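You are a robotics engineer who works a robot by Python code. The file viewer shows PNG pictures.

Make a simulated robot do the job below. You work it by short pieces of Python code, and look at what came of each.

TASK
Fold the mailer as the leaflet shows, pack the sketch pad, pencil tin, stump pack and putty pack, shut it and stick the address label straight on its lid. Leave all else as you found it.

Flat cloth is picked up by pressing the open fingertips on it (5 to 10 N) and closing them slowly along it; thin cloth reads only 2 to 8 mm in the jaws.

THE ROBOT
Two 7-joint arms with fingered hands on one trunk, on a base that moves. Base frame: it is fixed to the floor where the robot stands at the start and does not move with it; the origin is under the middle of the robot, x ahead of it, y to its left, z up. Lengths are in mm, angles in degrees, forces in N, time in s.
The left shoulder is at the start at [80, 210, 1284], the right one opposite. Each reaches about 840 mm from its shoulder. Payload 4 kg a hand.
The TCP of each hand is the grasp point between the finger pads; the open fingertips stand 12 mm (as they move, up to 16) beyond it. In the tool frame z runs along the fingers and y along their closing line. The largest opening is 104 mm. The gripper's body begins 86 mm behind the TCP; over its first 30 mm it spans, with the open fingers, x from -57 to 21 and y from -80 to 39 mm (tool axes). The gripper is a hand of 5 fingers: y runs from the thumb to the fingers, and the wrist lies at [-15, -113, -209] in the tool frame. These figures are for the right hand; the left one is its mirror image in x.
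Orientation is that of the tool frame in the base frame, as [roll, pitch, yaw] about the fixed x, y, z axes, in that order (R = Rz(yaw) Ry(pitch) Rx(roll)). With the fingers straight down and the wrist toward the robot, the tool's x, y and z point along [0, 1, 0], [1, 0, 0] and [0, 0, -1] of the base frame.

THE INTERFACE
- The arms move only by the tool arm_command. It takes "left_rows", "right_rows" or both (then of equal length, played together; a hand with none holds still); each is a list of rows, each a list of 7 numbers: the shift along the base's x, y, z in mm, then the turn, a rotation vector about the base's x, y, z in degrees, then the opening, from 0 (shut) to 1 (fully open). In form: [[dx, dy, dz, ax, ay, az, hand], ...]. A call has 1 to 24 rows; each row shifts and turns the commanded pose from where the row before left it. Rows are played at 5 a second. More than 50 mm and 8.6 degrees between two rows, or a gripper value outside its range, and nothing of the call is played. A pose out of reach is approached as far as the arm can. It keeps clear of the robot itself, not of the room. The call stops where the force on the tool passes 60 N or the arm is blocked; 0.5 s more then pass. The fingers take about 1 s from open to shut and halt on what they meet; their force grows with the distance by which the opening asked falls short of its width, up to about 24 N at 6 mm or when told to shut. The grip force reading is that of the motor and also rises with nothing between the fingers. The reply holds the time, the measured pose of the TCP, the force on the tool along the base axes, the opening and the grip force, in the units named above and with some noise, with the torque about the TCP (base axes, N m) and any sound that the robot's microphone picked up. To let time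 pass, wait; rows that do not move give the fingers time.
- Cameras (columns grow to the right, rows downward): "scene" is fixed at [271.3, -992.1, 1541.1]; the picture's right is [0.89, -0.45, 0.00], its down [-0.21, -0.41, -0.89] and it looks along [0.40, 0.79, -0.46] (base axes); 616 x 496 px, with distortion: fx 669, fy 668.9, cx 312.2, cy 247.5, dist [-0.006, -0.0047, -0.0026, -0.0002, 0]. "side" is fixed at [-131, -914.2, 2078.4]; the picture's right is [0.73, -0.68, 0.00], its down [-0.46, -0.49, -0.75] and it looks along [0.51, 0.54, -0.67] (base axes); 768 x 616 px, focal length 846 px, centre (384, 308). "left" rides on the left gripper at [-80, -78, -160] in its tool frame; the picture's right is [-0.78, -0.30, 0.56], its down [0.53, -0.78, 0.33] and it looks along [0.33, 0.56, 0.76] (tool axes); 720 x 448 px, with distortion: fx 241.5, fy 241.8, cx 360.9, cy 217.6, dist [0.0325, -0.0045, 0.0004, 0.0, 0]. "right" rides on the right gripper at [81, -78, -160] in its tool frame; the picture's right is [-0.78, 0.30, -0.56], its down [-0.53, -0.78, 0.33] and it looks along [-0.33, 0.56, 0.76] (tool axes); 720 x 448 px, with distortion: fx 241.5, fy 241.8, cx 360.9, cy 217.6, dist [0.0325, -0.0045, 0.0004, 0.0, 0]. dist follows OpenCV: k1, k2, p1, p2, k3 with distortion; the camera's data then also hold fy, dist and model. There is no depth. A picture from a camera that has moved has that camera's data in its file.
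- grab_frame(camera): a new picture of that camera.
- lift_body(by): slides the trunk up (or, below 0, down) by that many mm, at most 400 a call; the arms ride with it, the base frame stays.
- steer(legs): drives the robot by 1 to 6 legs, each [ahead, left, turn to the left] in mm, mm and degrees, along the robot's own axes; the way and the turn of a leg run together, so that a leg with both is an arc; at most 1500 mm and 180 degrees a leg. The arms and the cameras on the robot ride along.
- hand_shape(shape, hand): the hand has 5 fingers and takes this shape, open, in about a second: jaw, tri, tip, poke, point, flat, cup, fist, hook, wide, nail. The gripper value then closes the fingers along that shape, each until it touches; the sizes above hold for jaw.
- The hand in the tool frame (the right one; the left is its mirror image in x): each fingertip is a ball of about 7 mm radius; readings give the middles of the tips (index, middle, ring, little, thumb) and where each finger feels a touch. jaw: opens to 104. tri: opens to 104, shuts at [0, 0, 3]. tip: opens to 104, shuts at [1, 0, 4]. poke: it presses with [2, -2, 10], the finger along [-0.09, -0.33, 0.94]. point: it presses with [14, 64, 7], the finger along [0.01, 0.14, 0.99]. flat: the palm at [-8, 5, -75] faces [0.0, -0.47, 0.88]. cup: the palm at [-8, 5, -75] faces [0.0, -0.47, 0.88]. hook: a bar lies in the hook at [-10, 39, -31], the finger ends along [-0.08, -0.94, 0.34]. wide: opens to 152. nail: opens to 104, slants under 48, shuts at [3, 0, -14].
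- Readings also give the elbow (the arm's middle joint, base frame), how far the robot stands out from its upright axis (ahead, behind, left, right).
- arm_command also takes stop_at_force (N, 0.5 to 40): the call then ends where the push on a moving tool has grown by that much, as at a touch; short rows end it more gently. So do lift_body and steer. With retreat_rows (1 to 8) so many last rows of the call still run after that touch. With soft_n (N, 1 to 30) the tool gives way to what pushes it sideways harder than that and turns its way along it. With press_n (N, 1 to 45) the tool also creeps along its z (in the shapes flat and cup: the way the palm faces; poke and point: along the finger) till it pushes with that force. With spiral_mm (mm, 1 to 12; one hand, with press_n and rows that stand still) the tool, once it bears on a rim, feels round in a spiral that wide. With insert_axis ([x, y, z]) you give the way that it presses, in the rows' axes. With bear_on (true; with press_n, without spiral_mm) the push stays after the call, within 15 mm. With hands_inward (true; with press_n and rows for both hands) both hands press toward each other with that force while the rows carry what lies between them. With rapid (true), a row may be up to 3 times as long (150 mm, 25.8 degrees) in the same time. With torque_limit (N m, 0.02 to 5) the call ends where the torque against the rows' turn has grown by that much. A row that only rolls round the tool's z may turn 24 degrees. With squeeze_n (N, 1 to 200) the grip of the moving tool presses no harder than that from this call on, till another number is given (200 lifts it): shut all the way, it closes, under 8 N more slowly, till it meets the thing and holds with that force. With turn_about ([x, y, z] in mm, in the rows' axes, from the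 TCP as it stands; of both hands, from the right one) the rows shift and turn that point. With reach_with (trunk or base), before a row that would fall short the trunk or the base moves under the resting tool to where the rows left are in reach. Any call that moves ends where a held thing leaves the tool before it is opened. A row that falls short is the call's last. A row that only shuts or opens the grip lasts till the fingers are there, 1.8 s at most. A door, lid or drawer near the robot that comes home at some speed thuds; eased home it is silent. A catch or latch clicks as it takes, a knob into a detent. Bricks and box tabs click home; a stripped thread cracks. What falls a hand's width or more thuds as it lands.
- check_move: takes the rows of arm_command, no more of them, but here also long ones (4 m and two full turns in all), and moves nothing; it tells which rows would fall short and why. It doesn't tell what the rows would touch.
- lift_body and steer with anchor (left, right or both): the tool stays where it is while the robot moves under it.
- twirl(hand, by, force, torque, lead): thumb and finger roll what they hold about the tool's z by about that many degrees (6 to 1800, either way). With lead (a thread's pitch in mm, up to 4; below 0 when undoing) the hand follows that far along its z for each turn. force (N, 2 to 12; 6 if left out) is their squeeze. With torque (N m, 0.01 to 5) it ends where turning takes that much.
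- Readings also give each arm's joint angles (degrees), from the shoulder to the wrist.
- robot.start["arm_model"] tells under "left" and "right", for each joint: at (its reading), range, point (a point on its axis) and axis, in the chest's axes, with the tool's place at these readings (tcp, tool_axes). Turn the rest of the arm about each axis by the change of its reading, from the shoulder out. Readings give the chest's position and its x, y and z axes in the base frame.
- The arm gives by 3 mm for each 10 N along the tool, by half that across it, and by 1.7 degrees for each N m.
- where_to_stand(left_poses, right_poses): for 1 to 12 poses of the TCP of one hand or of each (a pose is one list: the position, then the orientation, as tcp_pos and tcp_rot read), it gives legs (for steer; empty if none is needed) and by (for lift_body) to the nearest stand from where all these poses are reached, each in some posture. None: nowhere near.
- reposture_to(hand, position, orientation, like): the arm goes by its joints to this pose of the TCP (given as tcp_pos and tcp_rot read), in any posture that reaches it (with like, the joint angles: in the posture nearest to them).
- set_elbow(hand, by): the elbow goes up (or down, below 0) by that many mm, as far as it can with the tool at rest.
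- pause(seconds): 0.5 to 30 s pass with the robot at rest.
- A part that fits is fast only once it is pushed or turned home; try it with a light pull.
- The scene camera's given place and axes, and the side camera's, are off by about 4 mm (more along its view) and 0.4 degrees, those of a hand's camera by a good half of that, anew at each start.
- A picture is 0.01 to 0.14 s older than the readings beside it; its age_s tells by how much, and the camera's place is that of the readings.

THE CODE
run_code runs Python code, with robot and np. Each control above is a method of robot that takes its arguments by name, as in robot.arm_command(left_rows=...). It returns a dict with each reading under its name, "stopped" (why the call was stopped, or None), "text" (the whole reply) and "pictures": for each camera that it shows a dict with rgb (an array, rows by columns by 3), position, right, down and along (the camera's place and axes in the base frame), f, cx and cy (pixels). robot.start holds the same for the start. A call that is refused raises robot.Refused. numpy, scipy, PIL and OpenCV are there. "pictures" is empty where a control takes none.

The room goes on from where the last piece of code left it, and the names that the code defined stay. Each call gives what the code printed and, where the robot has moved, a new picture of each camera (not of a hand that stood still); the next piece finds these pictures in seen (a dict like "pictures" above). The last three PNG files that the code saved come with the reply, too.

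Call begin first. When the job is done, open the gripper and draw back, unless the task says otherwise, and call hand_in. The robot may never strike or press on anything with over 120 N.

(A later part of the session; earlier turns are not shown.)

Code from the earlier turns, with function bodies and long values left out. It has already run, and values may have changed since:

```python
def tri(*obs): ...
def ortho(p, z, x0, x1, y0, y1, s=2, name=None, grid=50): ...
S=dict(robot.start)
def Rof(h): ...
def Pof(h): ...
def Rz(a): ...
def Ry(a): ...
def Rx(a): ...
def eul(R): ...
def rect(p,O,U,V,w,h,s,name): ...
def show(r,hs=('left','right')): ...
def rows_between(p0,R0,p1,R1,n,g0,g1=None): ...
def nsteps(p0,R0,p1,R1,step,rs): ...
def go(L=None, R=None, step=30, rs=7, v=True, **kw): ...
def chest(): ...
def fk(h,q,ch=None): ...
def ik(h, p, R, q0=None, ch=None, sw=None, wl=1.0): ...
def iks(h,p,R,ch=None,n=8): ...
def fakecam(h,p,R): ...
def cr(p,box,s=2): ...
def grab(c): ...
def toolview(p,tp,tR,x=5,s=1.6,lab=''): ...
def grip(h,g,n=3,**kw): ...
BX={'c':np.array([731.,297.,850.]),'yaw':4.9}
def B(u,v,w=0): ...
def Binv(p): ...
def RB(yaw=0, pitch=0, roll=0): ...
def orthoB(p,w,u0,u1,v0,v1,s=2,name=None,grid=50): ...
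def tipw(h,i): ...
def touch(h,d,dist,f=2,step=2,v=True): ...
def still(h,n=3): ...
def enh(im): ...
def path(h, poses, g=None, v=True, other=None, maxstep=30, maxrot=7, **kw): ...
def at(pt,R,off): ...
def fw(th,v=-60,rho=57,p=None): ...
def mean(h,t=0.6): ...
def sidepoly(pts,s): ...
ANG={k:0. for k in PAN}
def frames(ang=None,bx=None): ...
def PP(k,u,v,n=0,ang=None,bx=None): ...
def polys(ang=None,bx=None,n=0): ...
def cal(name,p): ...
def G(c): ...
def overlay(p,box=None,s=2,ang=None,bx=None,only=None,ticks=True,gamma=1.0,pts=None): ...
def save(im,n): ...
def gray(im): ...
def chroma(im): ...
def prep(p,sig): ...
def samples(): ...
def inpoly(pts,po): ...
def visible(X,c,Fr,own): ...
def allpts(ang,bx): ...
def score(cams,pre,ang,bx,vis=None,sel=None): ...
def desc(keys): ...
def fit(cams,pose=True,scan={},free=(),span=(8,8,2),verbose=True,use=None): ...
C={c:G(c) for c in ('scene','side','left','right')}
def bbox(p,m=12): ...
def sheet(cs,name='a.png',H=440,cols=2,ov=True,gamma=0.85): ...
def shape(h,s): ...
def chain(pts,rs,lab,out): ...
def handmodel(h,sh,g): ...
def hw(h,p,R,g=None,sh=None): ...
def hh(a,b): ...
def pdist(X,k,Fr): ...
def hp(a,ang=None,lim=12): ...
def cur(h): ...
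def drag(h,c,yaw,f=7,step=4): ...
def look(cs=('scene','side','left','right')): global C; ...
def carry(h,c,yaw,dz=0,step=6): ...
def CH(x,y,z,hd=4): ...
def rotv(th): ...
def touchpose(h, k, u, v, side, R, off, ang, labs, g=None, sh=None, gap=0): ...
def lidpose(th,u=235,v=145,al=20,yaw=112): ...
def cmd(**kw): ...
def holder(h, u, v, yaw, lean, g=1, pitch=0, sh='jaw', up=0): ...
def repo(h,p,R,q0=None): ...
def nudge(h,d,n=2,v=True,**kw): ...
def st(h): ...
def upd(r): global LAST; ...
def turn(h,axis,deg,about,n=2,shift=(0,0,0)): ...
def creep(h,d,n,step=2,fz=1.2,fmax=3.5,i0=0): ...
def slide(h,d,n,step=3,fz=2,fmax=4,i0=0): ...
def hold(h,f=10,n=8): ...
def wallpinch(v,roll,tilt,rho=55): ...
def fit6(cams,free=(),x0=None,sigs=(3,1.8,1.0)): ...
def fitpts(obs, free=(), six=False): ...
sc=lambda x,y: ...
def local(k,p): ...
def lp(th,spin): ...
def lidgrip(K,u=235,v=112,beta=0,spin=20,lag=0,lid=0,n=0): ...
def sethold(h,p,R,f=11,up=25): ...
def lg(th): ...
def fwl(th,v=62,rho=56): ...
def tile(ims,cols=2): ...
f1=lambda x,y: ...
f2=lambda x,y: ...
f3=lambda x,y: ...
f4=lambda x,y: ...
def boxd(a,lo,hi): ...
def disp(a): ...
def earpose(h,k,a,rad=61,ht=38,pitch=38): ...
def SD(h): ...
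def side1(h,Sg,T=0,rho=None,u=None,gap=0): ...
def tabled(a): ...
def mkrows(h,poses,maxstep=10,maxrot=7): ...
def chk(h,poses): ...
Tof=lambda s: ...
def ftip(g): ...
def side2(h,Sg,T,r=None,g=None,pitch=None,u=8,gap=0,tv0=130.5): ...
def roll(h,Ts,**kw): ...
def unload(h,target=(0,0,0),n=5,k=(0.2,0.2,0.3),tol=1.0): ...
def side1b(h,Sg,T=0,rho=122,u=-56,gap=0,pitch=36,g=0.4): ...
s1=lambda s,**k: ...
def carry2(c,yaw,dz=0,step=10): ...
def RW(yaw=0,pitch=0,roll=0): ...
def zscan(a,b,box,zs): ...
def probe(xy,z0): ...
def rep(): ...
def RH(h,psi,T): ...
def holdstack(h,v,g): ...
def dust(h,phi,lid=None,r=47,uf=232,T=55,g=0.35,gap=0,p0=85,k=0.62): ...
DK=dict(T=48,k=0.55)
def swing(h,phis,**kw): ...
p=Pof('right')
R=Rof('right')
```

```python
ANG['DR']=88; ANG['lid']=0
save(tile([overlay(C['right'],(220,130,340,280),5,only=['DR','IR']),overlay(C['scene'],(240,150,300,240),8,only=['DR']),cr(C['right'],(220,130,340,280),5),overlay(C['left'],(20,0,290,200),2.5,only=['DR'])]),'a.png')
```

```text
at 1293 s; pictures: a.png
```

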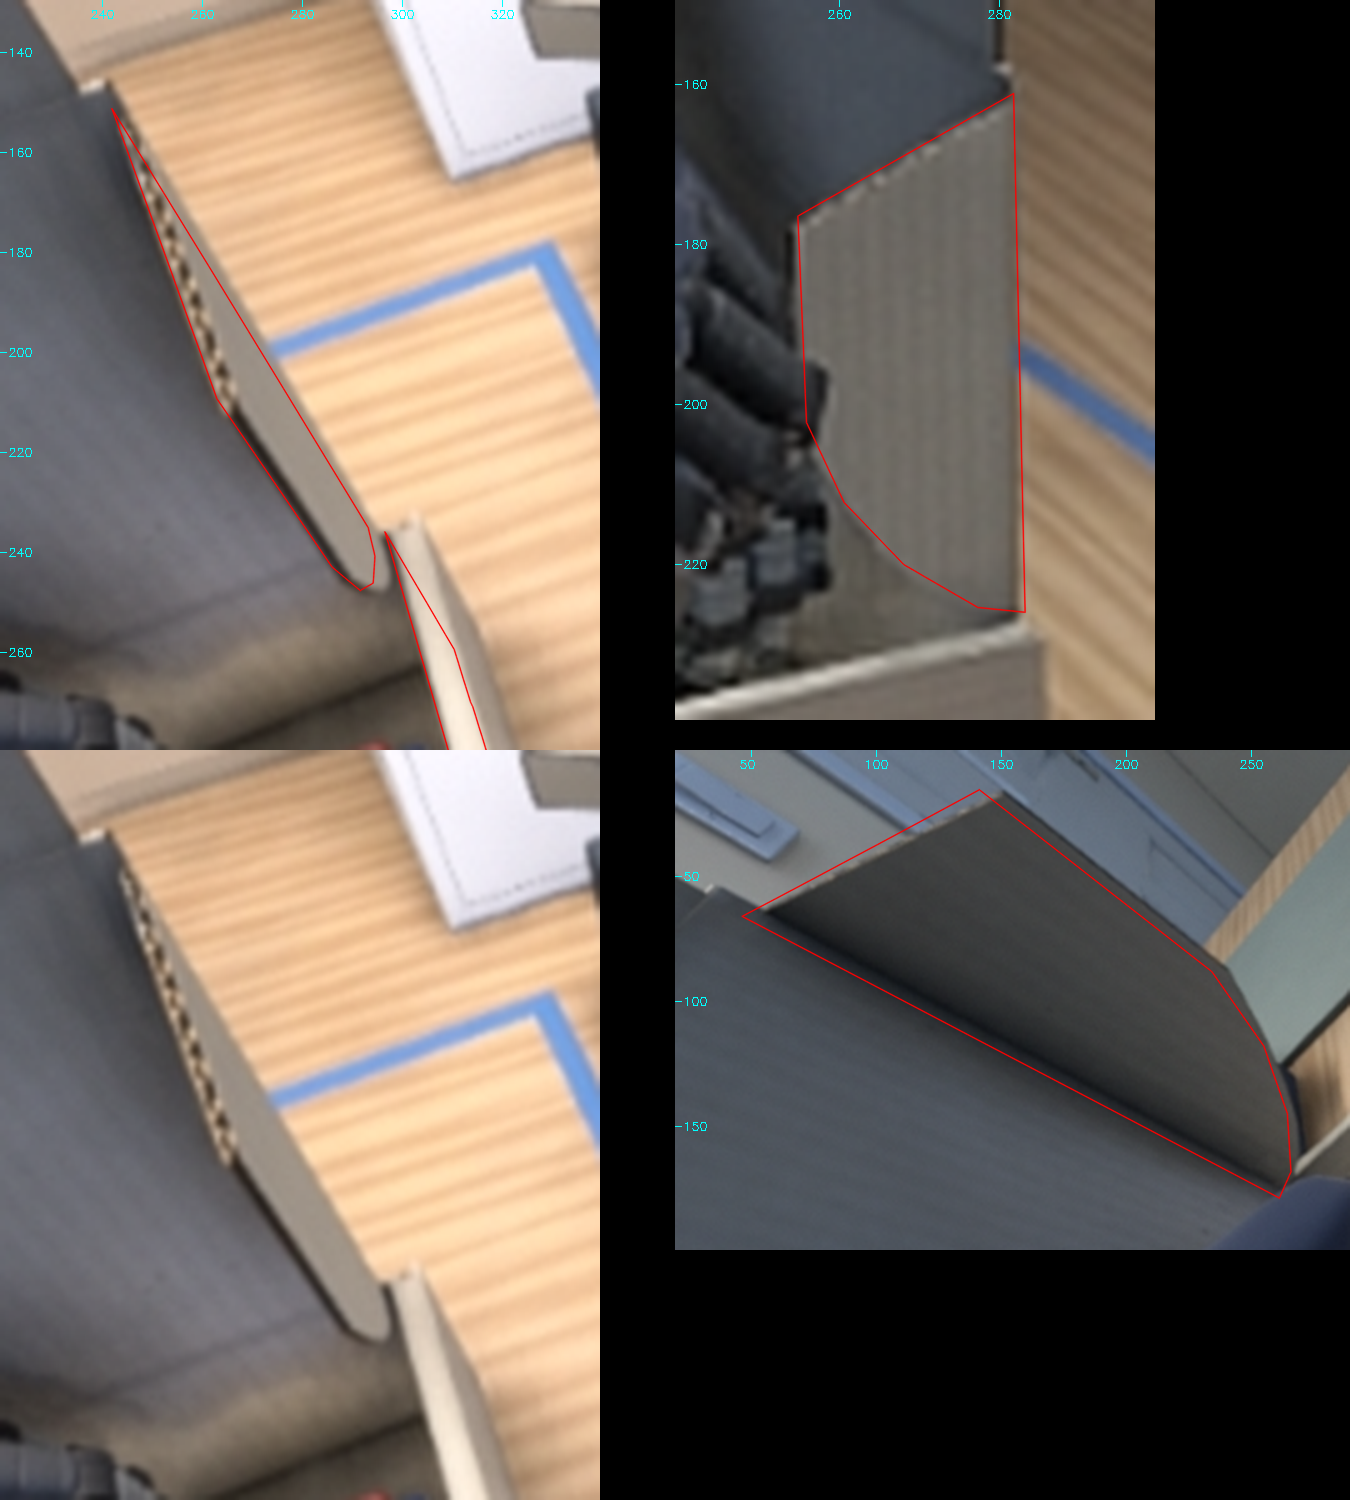

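```python
ANG['DR']=87
PL_=[dust('left',f,**DK) for f in (0,45,90,119)]
for yaw in (90,75):
  for lean in (15,25,32):
    for v0,g_ in ((-15,0.8),(5,0.5)):
        R_=RB(yaw)@Ry(-lean); p_=B(12,v0,0); a=hw('right',p_,R_,g_,'jaw'); p_=p_+[0,0,883.5-(a[0][:,2]-a[1]).min()]; a=hw('right',p_,R_,g_,'jaw')
        print(yaw,lean,v0,hp(a,{'lid':6},20),[hh(a,hw('left',*t[0],'jaw')) for t in PL_[2:]],ik('right',p_,R_)[:3])
```

```text
90 15 -15 DR/wrist:-11 [(49.7, 'middle', 'thumb'), (25.5, 'palm', 'thumb')] (array([ 32.3,  41.2, -76.3,  81.5,  62.8, -59.6, -61.7]), 0.0, 55.4)
90 15 5 DR/wrist:3 [(32.4, 'middle', 'thumb'), (9.6, 'palm', 'thumb')] (array([ 29.5,  44.9, -80.3,  80.5,  64.5, -55.4, -57.1]), 0.0, 59.6)
90 25 -15 DR/wrist:11 [(48.7, 'ring', 'thumb'), (24.2, 'palm', 'thumb')] (array([ 38.7,  34.6, -79.8,  88.2,  52.3, -54.1, -64.5]), 0.0, 58.8)
90 25 5  [(32.2, 'ring', 'thumb'), (9.5, 'palm', 'thumb')] (array([ 35. ,  37.7, -82.2,  87.2,  51.8, -51. , -58.9]), 0.0, 59.8)
90 32 -15  [(48.9, 'ring', 'thumb'), (25.9, 'palm', 'thumb')] (array([ 44.4,  30.6, -84.6,  91.7,  46. , -49. , -67.1]), 0.0, 55.3)
90 32 5  [(32.3, 'palm', 'thumb'), (13.5, 'palm', 'thumb')] (array([ 39.8,  33.3, -85.8,  90.6,  44. , -46.4, -60.6]), 0.0, 56.4)
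75 15 -15 K/little:9 DR/wrist:10 lid/little:10 [(48.3, 'middle', 'thumb'), (27.5, 'middle', 'thumb')] (array([ 34.6,  38.3, -79.8,  87.2,  47.7, -55.7, -39.8]), 0.0, 59.3)
75 15 5 K/little:13 lid/little:13 [(31.2, 'middle', 'thumb'), (13.8, 'palm', 'thumb')] (array([ 31. ,  42.2, -83.2,  85.9,  48. , -52.5, -33.5]), 0.0, 61.1)
75 25 -15 K/little:14 lid/little:14 [(46.3, 'middle', 'thumb'), (24.5, 'palm', 'thumb')] (array([ 39.4,  33.6, -85.5,  92.5,  33.8, -51. , -38. ]), 0.0, 54.5)
75 25 5 lid/little:17 K/little:18 [(30.1, 'middle', 'thumb'), (8.5, 'palm', 'thumb')] (array([ 34.7,  37.5, -87.5,  91.2,  32.4, -49.1, -30.2]), 0.0, 55.8)
75 32 -15 lid/little:17 K/little:18 [(46.9, 'ring', 'thumb'), (23.1, 'palm', 'thumb')] (array([ 43.5,  30.7, -90.8,  95.1,  23.5, -47.1, -36.2]), 0.0, 51.9)
75 32 5  [(29.4, 'ring', 'thumb'), (10.0, 'palm', 'thumb')] (array([ 37.7,  34.5, -91.8,  93.6,  21. , -46.2, -27.4]), 0.0, 53.4)
at 1293 s; pictures: none, as the robot has not moved
```

```python
go(L=(Pof('left')+[0,0,10],None),step=5,v=False)
go(L=(B(-15,30,130),None),v=False)
go(L=(B(-40,170,170),RB(-60,15),0.35),v=False)
R_=RB(90)@Ry(-27); p_=B(11,-15,0); a=hw('right',p_,R_,0.8,'jaw'); p_=p_+[0,0,883.5-(a[0][:,2]-a[1]).min()]; HR=(p_,R_,0.8)
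w1=B(-45,-60,150)
print(hp(hw('right',w1,R_,0.8,'jaw'),None,25),hp(hw('right',p_+[-12,0,60],R_,0.8,'jaw'),None,25))
go(R=(w1,R_,0.8),v=False); go(R=(p_+[-12,0,60],R_,0.8),v=False); go(R=(p_+[0,0,20],R_),v=False); go(R=(p_+[0,0,3],R_),step=6,v=False); hold('right',8,10)
LIDS=lambda f: float(np.interp(f,[0,20,45,80,112],[0,6,10,6,0]))
(p,R,g),A=dust('left',0,gap=11,lid=0,**DK); pre=p-R[:,2]*65
way=np.array([pre[0]-60,pre[1]+15,pre[2]])
print(Binv(pre),hp(hw('left',pre,R,g,'jaw')),hp(hw('left',way,R,g,'jaw')))
chk('left',[(way,R),(pre,R),(p,R)]+[dust('left',f,lid=LIDS(f),**DK)[0][:2] for f in (20,45,70,90,119)])
go(L=(way,R,g),v=False); go(L=(pre,R,g),v=False); go(L=(p,R,g),step=10); st('left'); print(mean('left'))
fit(look(),pose=True,free=['lid'],span=None)
sheet(C.values(),H=400)
```

```text
!! stopped in row 2 (left hand): the held thing left the tool; the commanded pose is now the measured one []
 
right [743.1 298.7 895.5] [179.0, 27.3, -178.1] F [-0.67, -1.15, 5.96] touch [[8.9, 54.3, 10.3], None, None, None, None] tips [6.3, 48.8, 4.1] [-1.0, -50.6, 3.5] q [-10.1, 12.5, -5.0, 89.8, 34.2, -70.3, -88.5]
[ 69.1 199.  206.8]  
every row is in reach
left fingertips at the last pose, as now bent (base frame): [[766.0, 412.0, 1010.0], [754.0, 415.0, 998.0], [740.0, 421.0, 991.0], [722.0, 428.0, 989.0], [746.0, 365.0, 1007.0]]
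L p=[795.9, 473.0, 1007.4] rot=[179.6, 41.8, 97.4] F=[-0.1, -0.9, 0.3] w=36.2 g=0.1
t=1312.1 stopped=None right_still pressing with: 8 | right_touch: [[9.8, 53.0, 10.6], -, -, -, -] | left joints allow a turn about the tool's z of: [170.0, -160.0]
left [ 795.9  473.  1007.4] [179.6, 41.8, 97.4] F [-0.05, -0.26, 0.03] touch None tips [-6.0, 24.3, 3.7] [0.2, -26.0, 2.5] q [58.2, 26.0, -55.5, 97.7, 49.9, -64.6, 24.1]
[0.02, 0.11, 0.07]
box [729.  316.5 850. ] 3.83 {'F': 90, 'K': 90, 'lid': -2, 'eFL': 90, 'eKL': 90, 'DL': -1, 'SL': 90, 'PL': 90, 'IL': 90, 'eFR': 90, 'eKR': 90, 'DR': 87, 'SR': 90, 'PR': 90, 'IR': 90} score 370
at 1313 s; pictures: scene, right, left, side, a.png
```

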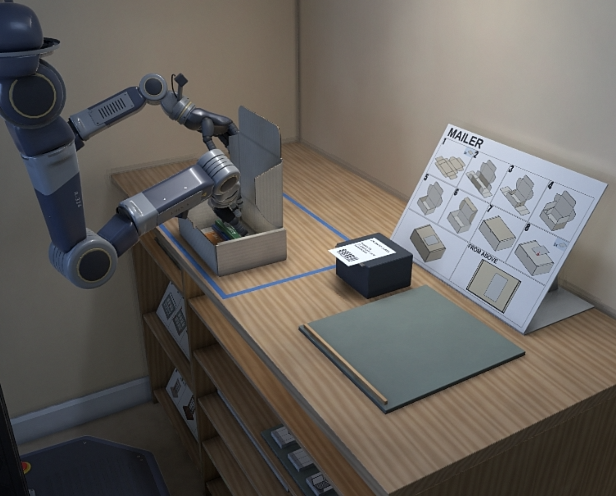

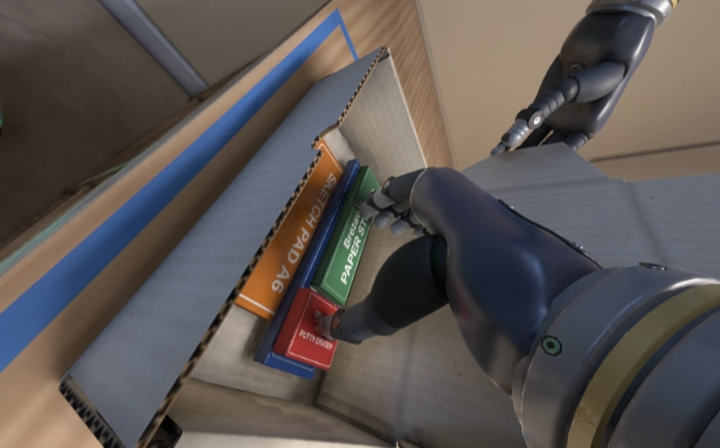

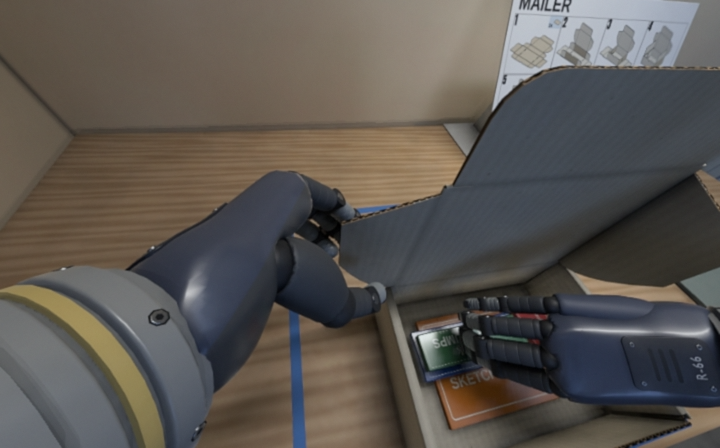

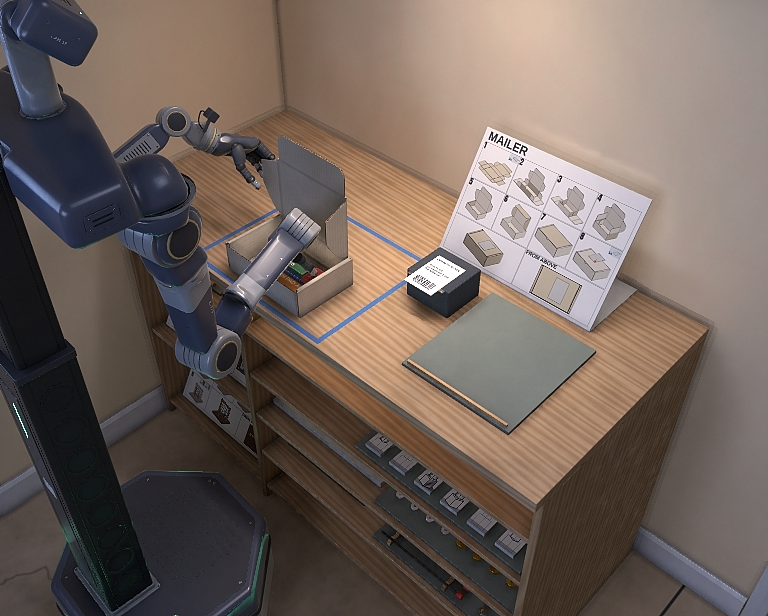

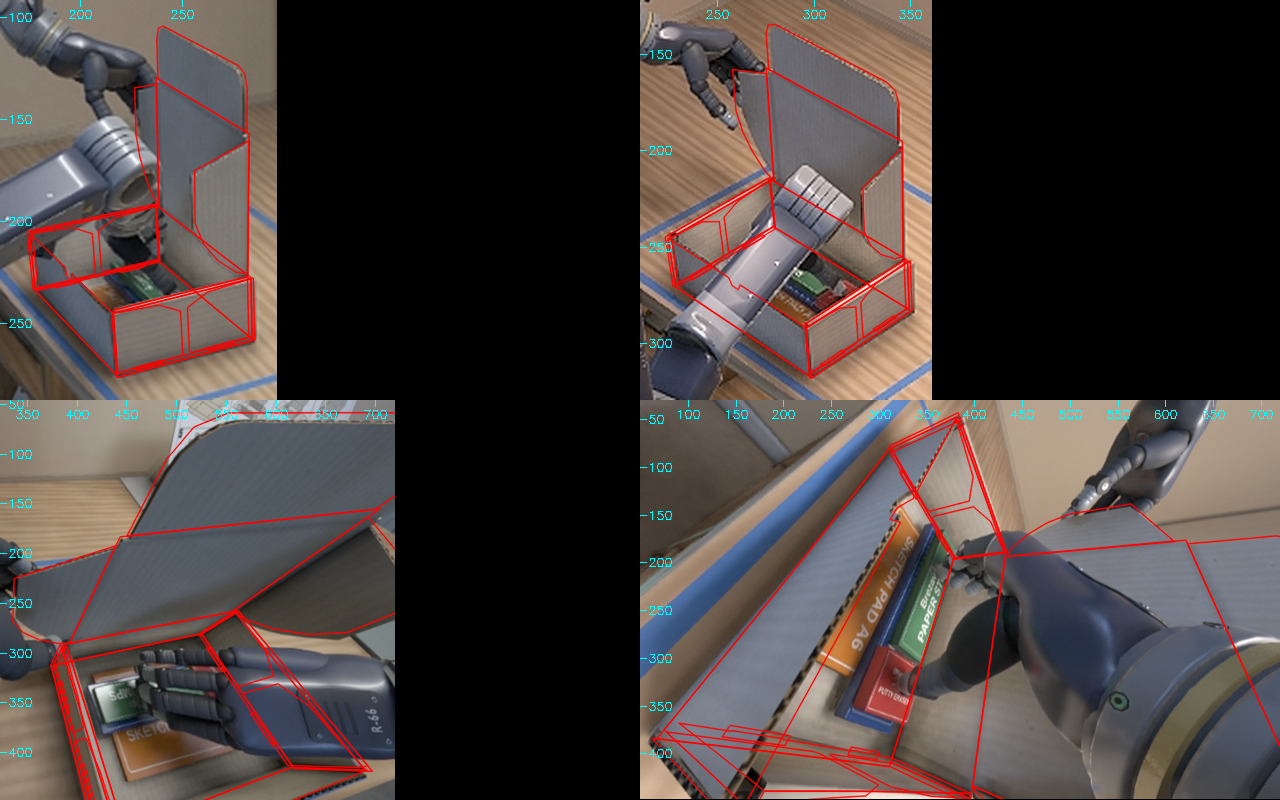

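```python
BX['c']=np.array([733.,315,850]); BX['yaw']=2.67
def swing(h,phis,lid=None,**kw):
    ps=[]
    for f in phis:
        (p,R,g),A=dust(h,f,lid=LIDS(f) if lid is None else lid,**{**DK,**kw}); ps.append((p,R,g))
    r=path(h,ps,v=False,maxstep=6); o='left' if h=='right' else 'right'; ANG.update(A)
    print(phis[-1],mean(h),S[o+'_mean force'],LAST.get(h+'_touch'),S[h+'_joint angles']); return r
swing('left',[0,10,20,32,45])
fit(look(),pose=False,scan={'lid':(-4,24)},free=['DL'])
sheet(C.values(),H=400)
```

```text
45 [2.74, 1.54, -0.28] [-0.09, -0.41, 8.28] [[-6.5, 20.6, 5.7], [11.6, 19.4, 5.0], None, None, None] [63.3, -7.2, -58.0, 118.9, 9.4, -63.4, 38.2]
box [733. 315. 850.] 2.67 {'F': 90, 'K': 90, 'lid': 12, 'eFL': 90, 'eKL': 90, 'DL': 44, 'SL': 90, 'PL': 90, 'IL': 90, 'eFR': 90, 'eKR': 90, 'DR': 87, 'SR': 90, 'PR': 90, 'IR': 90} score 342
at 1316 s; pictures: scene, left, side, a.png
```

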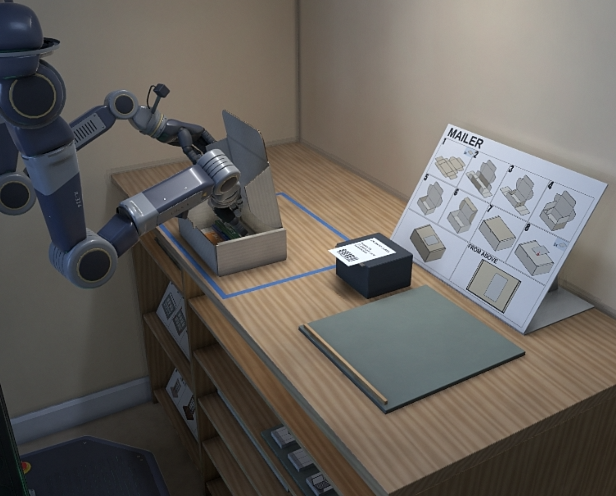

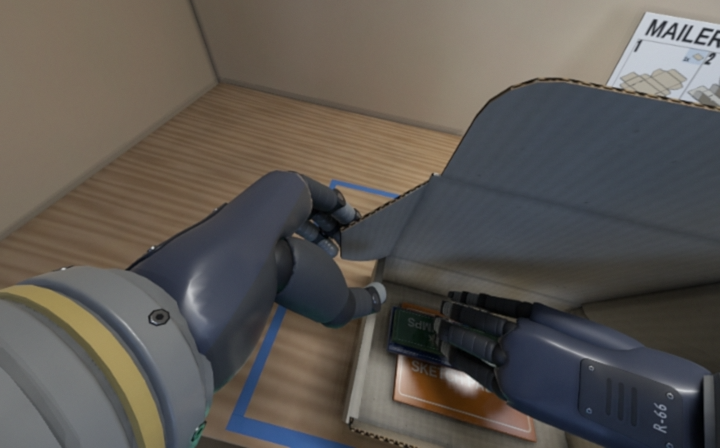

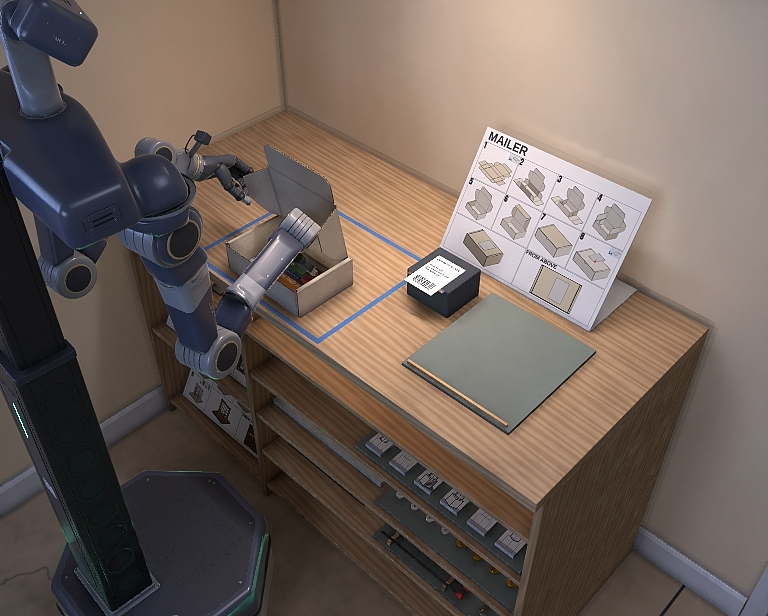

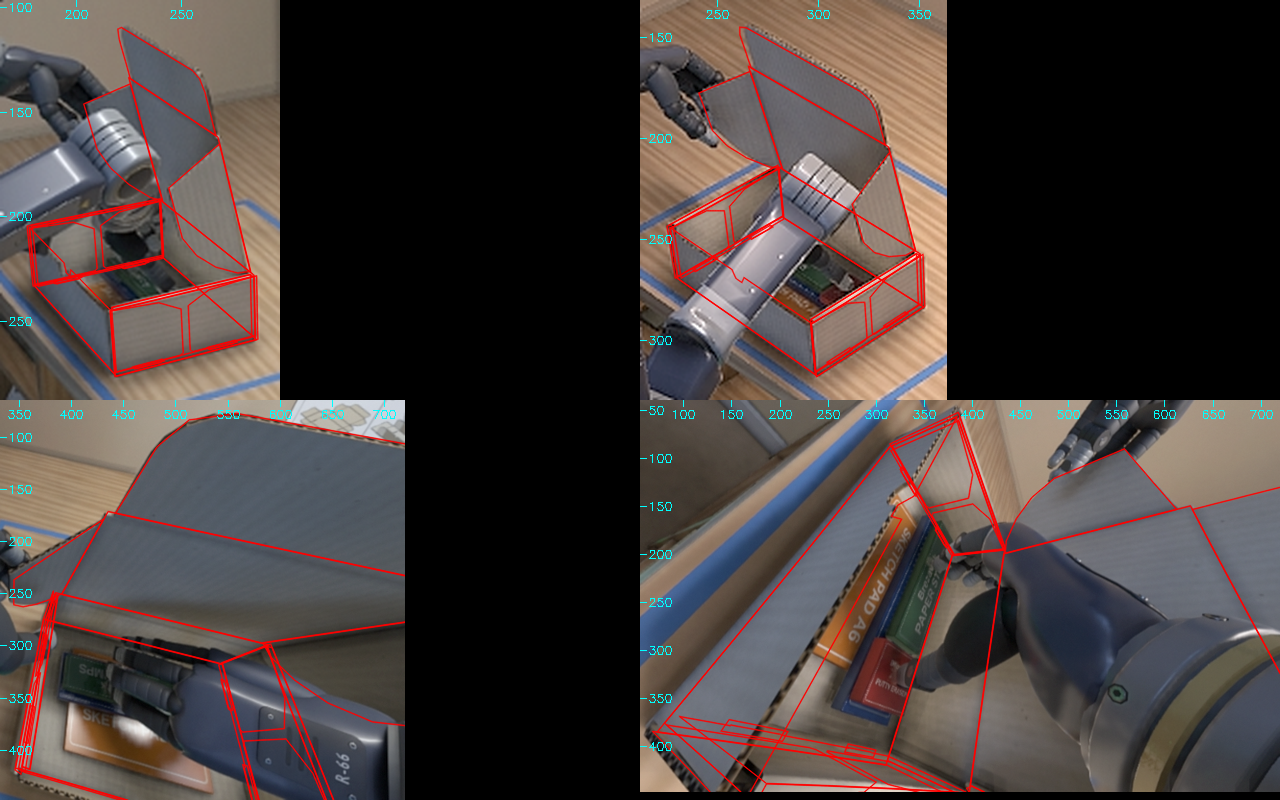

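```python
swing('left',[56,68,80,90])
r=swing('left',[98,106,113,119]); a1=G('side'); a2=G('left'); A119=dict(ANG)
swing('left',[108,96,88],lid=3)
swing('left',[76],lid=3)
p=Pof('left'); R=Rof('left')
go(L=(p-R[:,2]*70,None),step=12,v=False)
go(L=(B(-70,160,190),RH('left',50,48)),v=False)
ANG['DL']=87
fit(look(),pose=False,scan={'lid':(-6,14)})
save(tile([overlay(a2,(300,0,720,330),1.7,ang=A119,only=['DL','lid']),overlay(C['left'],(330,100,560,330),2.6,only=['DL','lid','IL']),overlay(C['side'],(240,120,360,260),4,only=['DL','DR','lid']),overlay(C['right'],(400,60,680,240),2.6,only=['DL','lid'])]),'a.png'); st('left')
```

```text
90 [0.74, 2.71, -0.19] [0.33, -0.06, 7.78] [[-7.8, 21.5, 6.6], None, None, None, None] [69.4, -28.1, -80.3, 116.4, -44.0, -56.9, 73.4]
119 [-0.06, 2.51, -0.68] [0.45, 0.08, 7.72] [[-8.8, 22.7, 6.7], None, None, None, None] [79.4, -40.9, -93.4, 104.8, -74.3, -59.7, 96.5]
88 [0.17, 0.16, -0.09] [0.69, 0.49, 7.59] [[-8.2, 21.2, 7.1], None, None, None, None] [70.2, -27.5, -80.1, 116.8, -41.0, -56.9, 70.6]
76 [-0.12, -0.09, -0.19] [-0.05, 0.49, 7.77] None [69.3, -20.7, -76.2, 118.7, -26.8, -58.6, 61.6]
box [733. 315. 850.] 2.67 {'F': 90, 'K': 90, 'lid': 2, 'eFL': 90, 'eKL': 90, 'DL': 87, 'SL': 90, 'PL': 90, 'IL': 90, 'eFR': 90, 'eKR': 90, 'DR': 87, 'SR': 90, 'PR': 90, 'IR': 90} score 386
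left [ 655.5  471.4 1039.8] [-179.9, 42.5, 133.0] F [-0.12, -0.09, -0.19] touch None tips [-6.4, 24.8, 4.5] [0.2, -26.0, 2.5] q [33.8, -25.8, -29.9, 138.7, -3.5, -62.5, 45.1]
at 1329 s; pictures: scene, left, side, a.png
```

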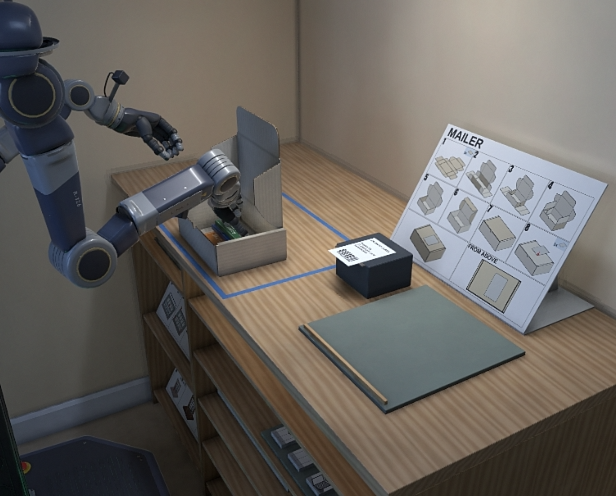

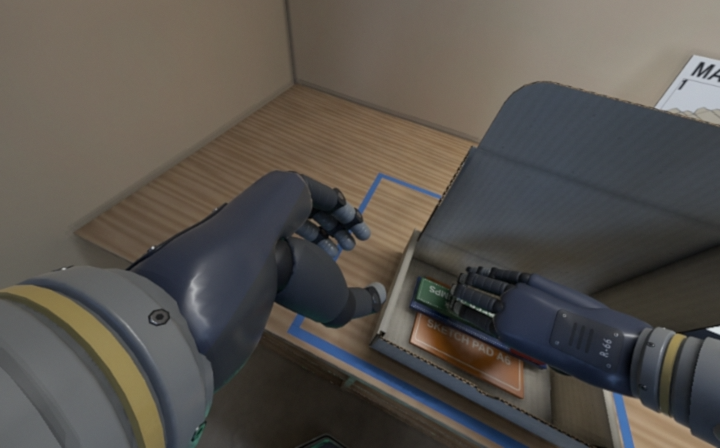

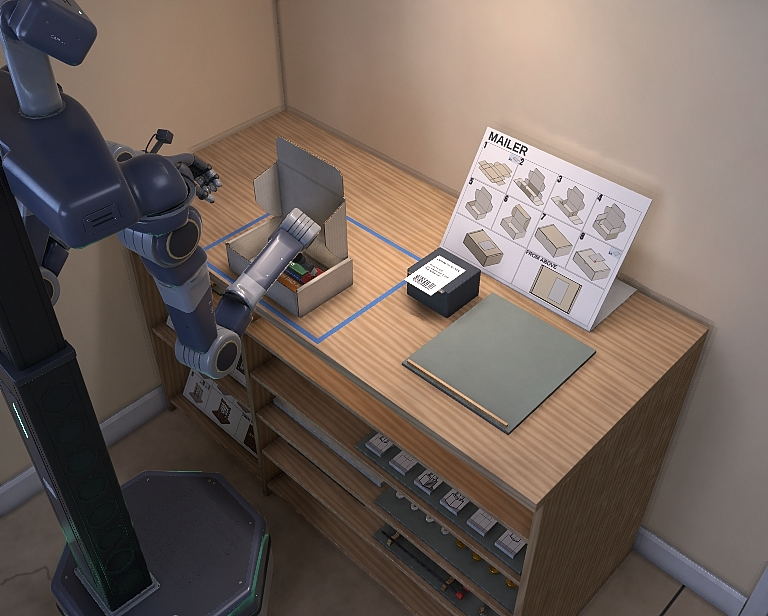

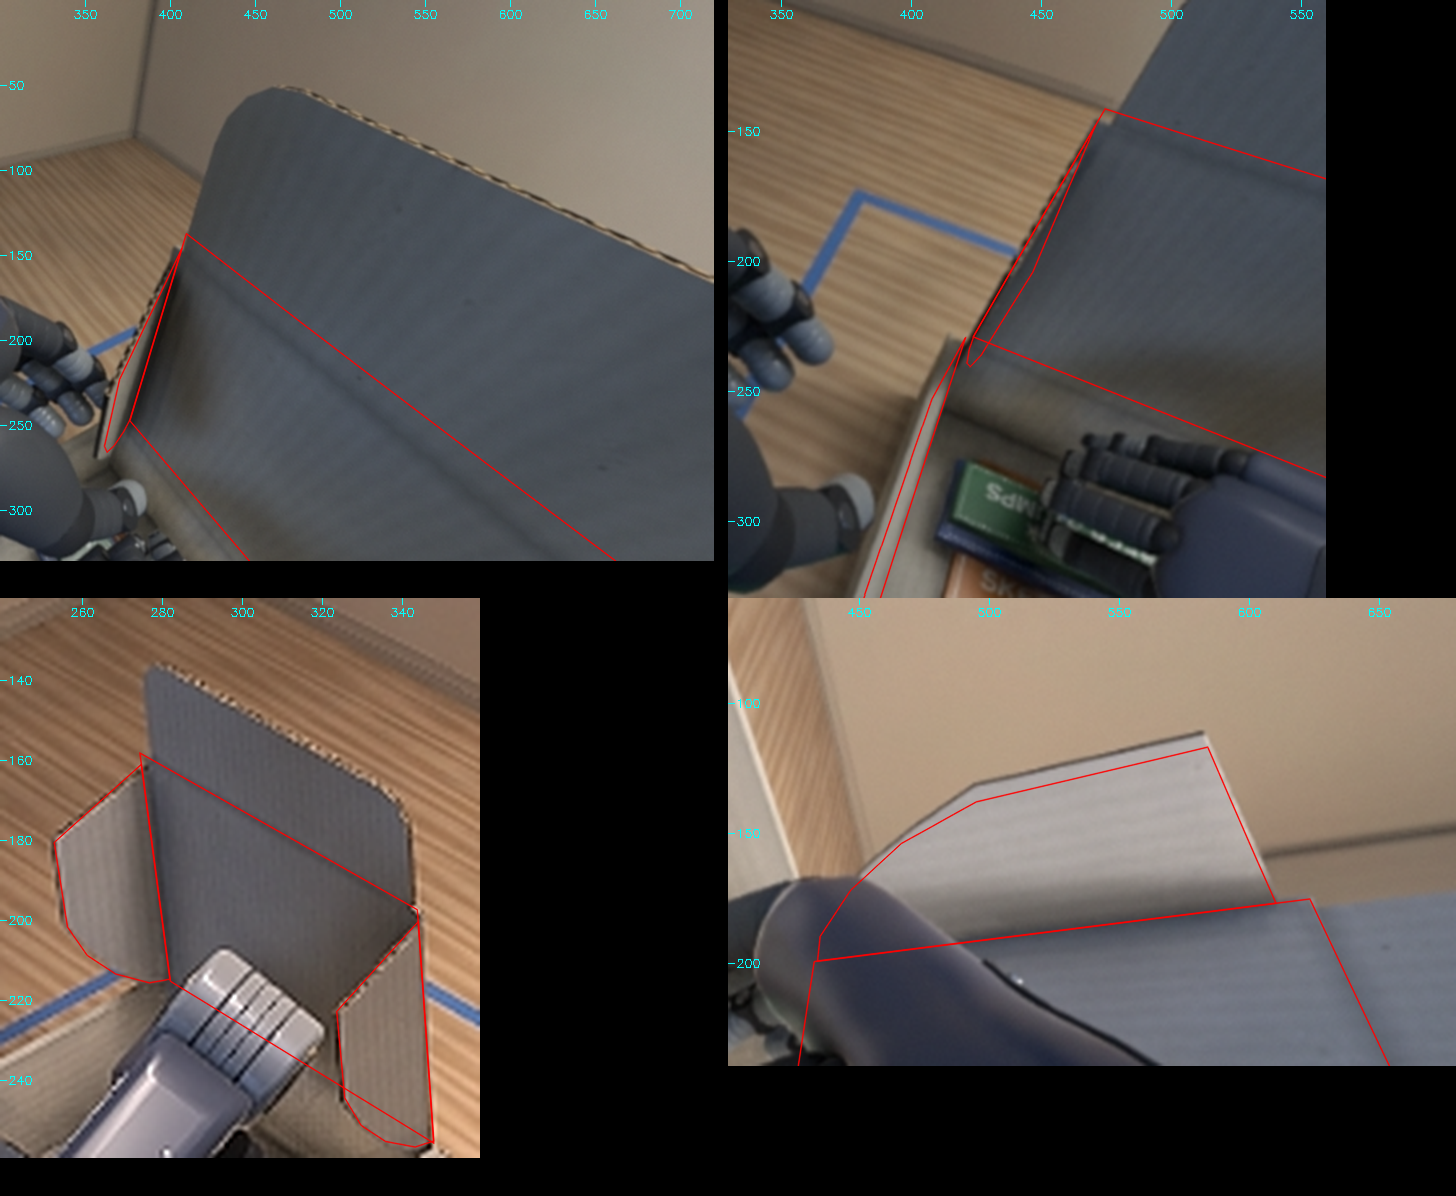

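```python
ANG['DL']=86
def tuck(phi,lid,r=48,v=-42,g=0.4,gap=0,yaw=6):
    A={'T':phi,'lid':lid}; R=RB(yaw,33+0.33*phi-lid*0)
    p,R=touchpose('right','T',310.5+r,v,-1,R,ftip(g)+[8,0,0],A,['index','middle','ring'],g,'jaw',gap=gap)
    return (p,R,g),A
def backup(lid,gap=0,hh_=116,v=38,psi=18,T=-3):
    R=RH('left',psi,T); p,R=touchpose('left','lid',153.5+hh_,v,1,R,[0,0,4],{'lid':lid},['index','middle','ring','thumb'],0.05,'jaw',gap=gap)
    return p,R,0.05
c0,A0=chest(); CH=(c0+[-60,0,70],A0)
bk=backup(6); aB=hw('left',*bk,'jaw'); print(Binv(bk[0]),hp(aB,{'lid':6,'T':0},15),ik('left',bk[0],bk[1],[30,10,-30,110,0,-50,60],CH))
q=[20,20,-20,100,0,-80,0]
for phi in (0,25,50,75,100):
    (p,R,g),A=tuck(phi,7); a=hw('right',p,R,g,'jaw'); o=ik('right',p,R,q,CH); q=o[0]
    print(phi,Binv(p).round(0),hp(a,A),hh(a,aB),'| B:',hp(aB,A,15),o)
```

```text
[ 52.6  39.2 189. ] lid/index:0 lid/middle:1 lid/ring:6 lid/thumb:6 DL/middle:13 (array([  99.1,  -22.9, -112.3,   60.5,   46.4,   48.4,   29.8]), 0.0, 7.9, array([ 279.,  406., 1093.]))
0 [ 36. -42. 267.] T/little:-1 T/index:0 T/middle:1 T/ring:1 (52.8, 'cam', 'cam') | B: lid/index:-2 lid/middle:-1 lid/ring:4 lid/thumb:4 DL/middle:12 DL/ring:15 (array([ 33.4,  39.4, -82. , 102.8, -15.4, -60.4,  58.5]), 0.0, 44.2, array([ 426.,  -23., 1139.]))
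25 [ 18. -42. 260.] T/index:0 T/middle:1 T/ring:2 T/little:3 (26.8, 'cam', 'cam') | B: lid/index:-2 lid/middle:-1 lid/ring:4 lid/thumb:4 DL/middle:12 DL/ring:15 (array([ 42.9,  30.9, -92.1, 104.8, -33.8, -53.1,  65.5]), 0.0, 42.2, array([ 379.,  -23., 1115.]))
50 [  3. -41. 245.] T/index:0 T/middle:1 T/ring:2 T/little:6 (10.1, 'cam', 'cam') | B: lid/index:-2 lid/middle:-1 lid/ring:4 lid/thumb:4 DL/middle:12 DL/ring:15 (array([  55.5,   25.1, -106.2,  102.3,  -56.7,  -46.3,   80.5]), 0.0, 40.8, array([ 339.,  -23., 1103.]))
75 [ -5. -41. 223.] T/index:0 T/middle:0 T/ring:2 T/little:8 (12.5, 'cam', 'wrist') | B: lid/index:-2 lid/middle:-1 lid/ring:4 lid/thumb:4 DL/middle:12 DL/ring:15 (array([  63.1,   23. , -116.8,   94.8,  -81.6,  -46. ,  102.6]), 0.0, 30.2, array([ 321.,  -23., 1100.]))
100 [ -4. -41. 200.] T/index:0 T/middle:0 T/ring:2 T/little:10 (-30.7, 'cam', 'wrist') | B: lid/index:-2 lid/middle:-1 lid/ring:4 lid/thumb:4 T/index:7 DL/middle:12 T/thumb:12 DL/ring:15 (array([  56.5,   24.3, -117.1,   83. ,  -97.3,  -55.5,  121.9]), 0.0, 29.9, array([ 338.,  -22., 1103.]))
at 1329 s; pictures: none, as the robot has not moved
```

```python
def tuck(phi,lid,r=48,v=-48,g=0.4,gap=0,yaw=22):
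    A={'T':phi,'lid':lid}; R=RB(yaw,30+0.3*phi)
    p,R=touchpose('right','T',310.5+r,v,-1,R,ftip(g)+[15,0,0],A,['index','middle','ring'],g,'jaw',gap=gap)
    return (p,R,g),A
def backup(lid,R,gap=0,hh_=112,v=45):
    p,R=touchpose('left','lid',153.5+hh_,v,1,R,[0,0,4],{'lid':lid},['index','middle','ring','thumb','little'],0.05,'jaw',gap=gap)
    return p,R,0.05
CH=(c0+[-40,0,50],A0)
TS=[tuck(f,7) for f in (0,35,70,100)]
q=S['right_joint angles']
for (p,R,g),A in TS:
    o=ik('right',p,R,q,CH); q=o[0]; print(A,hp(hw('right',p,R,g,'jaw'),A),o)
for nm,R in dict(a=RH('left',30,15),b=RH('left',25,25),c=RB(-20,70),d=RB(-25,75)@Rz(-30),e=RB(-25,75)@Rz(30),f=RB(-25,80)@Rz(50)).items():
    bk=backup(7,R); aB=hw('left',*bk,'jaw')
    print(nm,Binv(bk[0]),hp(aB,{'lid':7,'T':70},15),[hh(aB,hw('right',*t[0],'jaw')) for t in TS],ik('left',bk[0],bk[1],S['left_joint angles'],CH))
```

```text
{'T': 0, 'lid': 7} T/index:0 T/middle:6 T/ring:11 (array([ 42.8,  32.7, -70. , 108.2,  15.6, -51.5,  18.4]), 0.0, 38.8, array([ 402.,  -23., 1096.]))
{'T': 35, 'lid': 7} T/index:0 T/middle:5 T/ring:10 (array([ 66.6,  23.8, -93.7, 112.2,   4.5, -33.2,  20.1]), 0.0, 34.8, array([ 330.,  -23., 1078.]))
{'T': 70, 'lid': 7} T/index:0 T/middle:1 T/ring:4 (array([  80. ,   31.6, -119. ,  107.3,  -54.6,  -18.8,   82.1]), 0.0, 27.0, array([ 311.,  -69., 1102.]))
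{'T': 100, 'lid': 7} T/middle:0 T/ring:1 T/index:2 T/little:8 (array([  79.3,   32.4, -125.8,   96.7, -105.9,  -28. ,  133.3]), 0.0, 21.2, array([ 315.,  -73., 1105.]))
a [ 48.1  46.9 185.4] DL/middle:-9 DL/ring:-6 lid/index:0 DL/little:1 DL/palm:2 DL/index:4 lid/middle:6 lid/thumb:11 lid/ring:15 [(64.7, 'cam', 'cam'), (67.5, 'cam', 'cam'), (42.4, 'wrist', 'cam'), (34.6, 'wrist', 'cam')] (array([  78.8,   -5. , -107.8,   88.9,  -75.8,  -41.3,  156.1]), 0.0, 15.9, array([ 277.,  502., 1053.]))
b [ 48.2  46.5 186.1] DL/ring:0 lid/index:0 DL/middle:1 DL/little:6 T/index:6 lid/middle:8 DL/palm:10 T/palm:10 lid/thumb:11 [(40.4, 'cam', 'cam'), (30.7, 'wrist', 'cam'), (11.1, 'wrist', 'cam'), (24.0, 'wrist', 'cam')] (array([ 20.1,  14.9, -68.1,  90.4, -52.5, -69.9, 149.9]), 0.0, 22.1, array([ 359.,  559., 1060.]))
c [ 44.9  46.3 185.4] T/middle:-7 T/ring:-6 T/index:-1 T/little:0 T/palm:0 lid/ring:0 lid/middle:2 lid/little:4 lid/index:7 [(97.2, 'index', 'index'), (88.0, 'index', 'index'), (80.0, 'index', 'index'), (62.7, 'cam', 'cam')] (array([-78.4,  -5.5,  56.8,  78.7,  10.6,  31.3,  -5.9]), 0.0, 28.6, array([ 275.,  553., 1054.]))
d [ 48.5  46.6 185.5] DL/little:-9 DL/palm:0 lid/middle:0 lid/ring:0 T/index:1 DL/ring:2 lid/index:2 T/middle:6 lid/little:7 [(107.0, 'index', 'index'), (100.3, 'cam', 'cam'), (63.1, 'cam', 'cam'), (41.5, 'cam', 'cam')] (array([-77.4,  -1.4,  52.4,  74.5,  33.4,  39.2,  -2. ]), 0.0, 29.6, array([ 280.,  533., 1052.]))
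e [ 42.5  46.6 184.8] T/little:-10 T/ring:-9 T/palm:-3 lid/ring:0 T/middle:1 lid/little:1 lid/middle:5 lid/index:14 lid/thumb:14 [(98.0, 'index', 'thumb'), (87.4, 'index', 'index'), (74.3, 'index', 'index'), (68.0, 'index', 'index')] (array([ 69.1,  23.1, -99.8,  74.3,  -2.4,  39.2,  -4.1]), 0.0, 37.9, array([ 324.,  637., 1077.]))
f [ 45.9  46.7 184.8] T/little:-10 T/ring:-4 lid/ring:0 T/palm:1 lid/little:3 lid/middle:4 lid/thumb:8 T/middle:10 DL/thumb:11 [(98.2, 'index', 'thumb'), (88.0, 'middle', 'index'), (75.4, 'index', 'index'), (66.0, 'index', 'index')] (array([ 64.5,  24.2, -90.8,  72.1, -22.5,  43.9,  -4. ]), 0.0, 42.5, array([ 334.,  637., 1079.]))
at 1329 s; pictures: none, as the robot has not moved
```

```python
def tuck(phi,lid,r=48,v=-40,g=0.4,gap=0,yaw=15):
    A={'T':phi,'lid':lid}; R=RB(yaw,27+0.23*phi)
    p,R=touchpose('right','T',310.5+r,v,-1,R,ftip(g)+[12,0,0],A,['index','middle','ring'],g,'jaw',gap=gap)
    return (p,R,g),A
def backup(lid,R,gap=0,hh_=120,v=45):
    p,R=touchpose('left','lid',153.5+hh_,v,1,R,[-13,64,0],{'lid':lid},['index'],1,'point',gap=gap)
    return p,R,1.0
CH=(c0+[-40,0,0],A0)
TS=[tuck(f,7) for f in (0,35,70,100)]
q=S['right_joint angles']
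for (p,R,g),A in TS:
    o=ik('right',p,R,q,CH); q=o[0]; print(A,Binv(p),hp(hw('right',p,R,g,'jaw'),A),o)
for nm,R in dict(a=RB(-20,55),b=RB(-30,55),c=RB(-25,50)).items():
    bk=backup(7,R); aB=hw('left',*bk,'point')
    print(nm,Binv(bk[0]),hp(aB,{'lid':7,'T':70},15),'|',hp(aB,{'lid':7,'T':90},15),[hh(aB,hw('right',*t[0],'jaw')) for t in TS],ik('left',bk[0],bk[1],S['left_joint angles'],CH))
```

```text
{'T': 0, 'lid': 7} [ 37.  -48.1 270. ] T/index:0 T/middle:4 T/ring:7 T/little:8 (array([ 30.5,  45. , -65.1, 111.1,  11. , -69.7,  35.7]), 0.0, 35.9, array([ 468.,  -23., 1084.]))
{'T': 35, 'lid': 7} [  9.7 -47.7 258.8] T/index:0 T/middle:3 T/ring:7 (array([ 41. ,  33.3, -76.4, 118.1,  -3. , -60.2,  36.7]), 0.0, 28.9, array([ 408.,  -23., 1049.]))
{'T': 70, 'lid': 7} [ -7.4 -47.2 232.5] T/index:0 T/middle:1 T/ring:4 (array([  63.5,   23.8, -100.4,  118.5,  -20.7,  -43.5,   42.8]), 0.0, 28.5, array([ 338.,  -23., 1029.]))
{'T': 100, 'lid': 7} [ -8.7 -46.6 205.3] T/middle:0 T/index:1 T/ring:2 T/little:11 (array([  77.4,   24.5, -118.3,  112.8,  -45.9,  -32. ,   66. ]), 0.0, 28.7, array([ 312.,  -36., 1033.]))
a [ 27.4  69.8 140.8] DL/curl:-10 lid/index:-1 DL/palm:5 | DL/curl:-10 lid/index:-1 T/curl:4 T/index:4 DL/palm:5 T/palm:11 [(103.9, 'index', 'index'), (98.6, 'index', 'index'), (88.1, 'index', 'index'), (63.8, 'cam', 'cam')] (array([-78.2, -16.3,  52.2,  96.3,  70.8,  10.6, -57.8]), 0.0, 28.8, array([ 264.,  608., 1017.]))
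b [ 32.1  74.6 140.8] DL/curl:-10 DL/palm:-1 lid/index:-1 | DL/curl:-10 DL/palm:-1 lid/index:-1 T/curl:1 T/index:3 T/palm:8 [(103.9, 'index', 'index'), (100.7, 'index', 'index'), (91.7, 'index', 'index'), (83.5, 'index', 'index')] (array([ -79.1,  -14.7,   63.8,   93.4,  125.7,  -13. , -112.6]), 0.0, 27.9, array([ 266.,  597., 1014.]))
c [ 25.6  74.2 144.2] DL/curl:-8 lid/index:-1 DL/palm:8 T/curl:13 | DL/curl:-8 T/curl:-4 T/index:-3 lid/index:-1 T/palm:3 DL/palm:8 [(103.9, 'index', 'index'), (98.7, 'index', 'index'), (89.1, 'index', 'index'), (66.7, 'cam', 'cam')] (array([-78.5, -16.3,  58.4,  99.7,  27.4,  -4.2, -13.6]), 0.0, 28.5, array([ 264.,  606., 1017.]))
at 1329 s; pictures: none, as the robot has not moved
```

```python
go(R=(Pof('right')+[0,0,12],None),step=6,v=False)
go(R=(HR[0]+[-12,0,60],None),v=False); go(R=(w1,None),v=False)
go(R=(B(-70,-110,260),RB(25,27),0.4),v=False)
r=upd(robot.steer(legs=[[-35,0,0]],anchor='both')); print(S['robot x, y, heading'],S['chest position'])
RBK=RB(-33,50); bk=backup(6,RBK,v=20,hh_=116); aB=hw('left',*bk,'point')
print(hp(aB,{'lid':6,'T':70},15),[hh(aB,hw('right',*t[0],'jaw')) for t in TS],ik('left',bk[0],bk[1]))
shape('left','point')
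ub=Rz(BX['yaw'])@[1,0,0]
go(L=(bk[0]-ub*70+[0,0,10],RBK),v=False); st('left')
go(L=(bk[0],RBK),step=12,v=False); st('left')
(p,R,g),A=tuck(0,2,gap=12)
top=p+[0,0,55]
print(hp(hw('right',top,R,g,'jaw'),A,20), hp(hw('right',top-ub*60,R,g,'jaw'),A,20))
go(R=(top-ub*70,R,g),v=False); go(R=(top,R,g),v=False); st('right')
fit(look(),pose=False,scan={'lid':(-6,14)})
sheet(C.values(),H=400)
```

```text
[225.5, 307.4, -0.1] [227.1, 306.9, 1302.1]
DL/curl:-8 DL/palm:-6 lid/index:0 lid/curl:12 [(91.0, 'index', 'index'), (84.5, 'index', 'index'), (73.1, 'index', 'index'), (63.9, 'index', 'index')] (array([-79.7, -10.5,  66.5,  96. ,  83.3, -17.2, -73.8]), 0.0, 27.3, array([ 275.,  575., 1009.]))
left [691.8 366.9 999.6] [129.8, -0.1, 59.5] F [-0.12, -0.09, -0.19] touch None tips [-13.9, 62.0, 0.6] [-18.4, 31.1, -27.0] q [-56.1, -22.7, 35.0, 108.3, 86.6, -7.8, -74.1]
left [761.7 368.3 989.7] [130.1, 0.1, 59.8] F [-0.12, -0.09, -0.19] touch None tips [-13.9, 62.0, 0.6] [-18.4, 31.1, -27.0] q [-54.9, -4.8, 47.4, 96.2, 78.6, -23.3, -75.0]
 
right [ 803.1  267.8 1176.6] [153.2, 0.0, 107.8] F [-0.05, 0.49, 7.77] touch None tips [6.3, 27.9, 4.1] [0.4, -28.6, 2.2] q [-14.0, 38.6, -3.8, 106.4, 1.8, -81.0, 1.5]
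box [733. 315. 850.] 2.67 {'F': 90, 'K': 90, 'lid': 2, 'eFL': 90, 'eKL': 90, 'DL': 86, 'SL': 90, 'PL': 90, 'IL': 90, 'eFR': 90, 'eKR': 90, 'DR': 87, 'SR': 90, 'PR': 90, 'IR': 90} score 319
at 1345 s; pictures: scene, right, left, side, a.png
```

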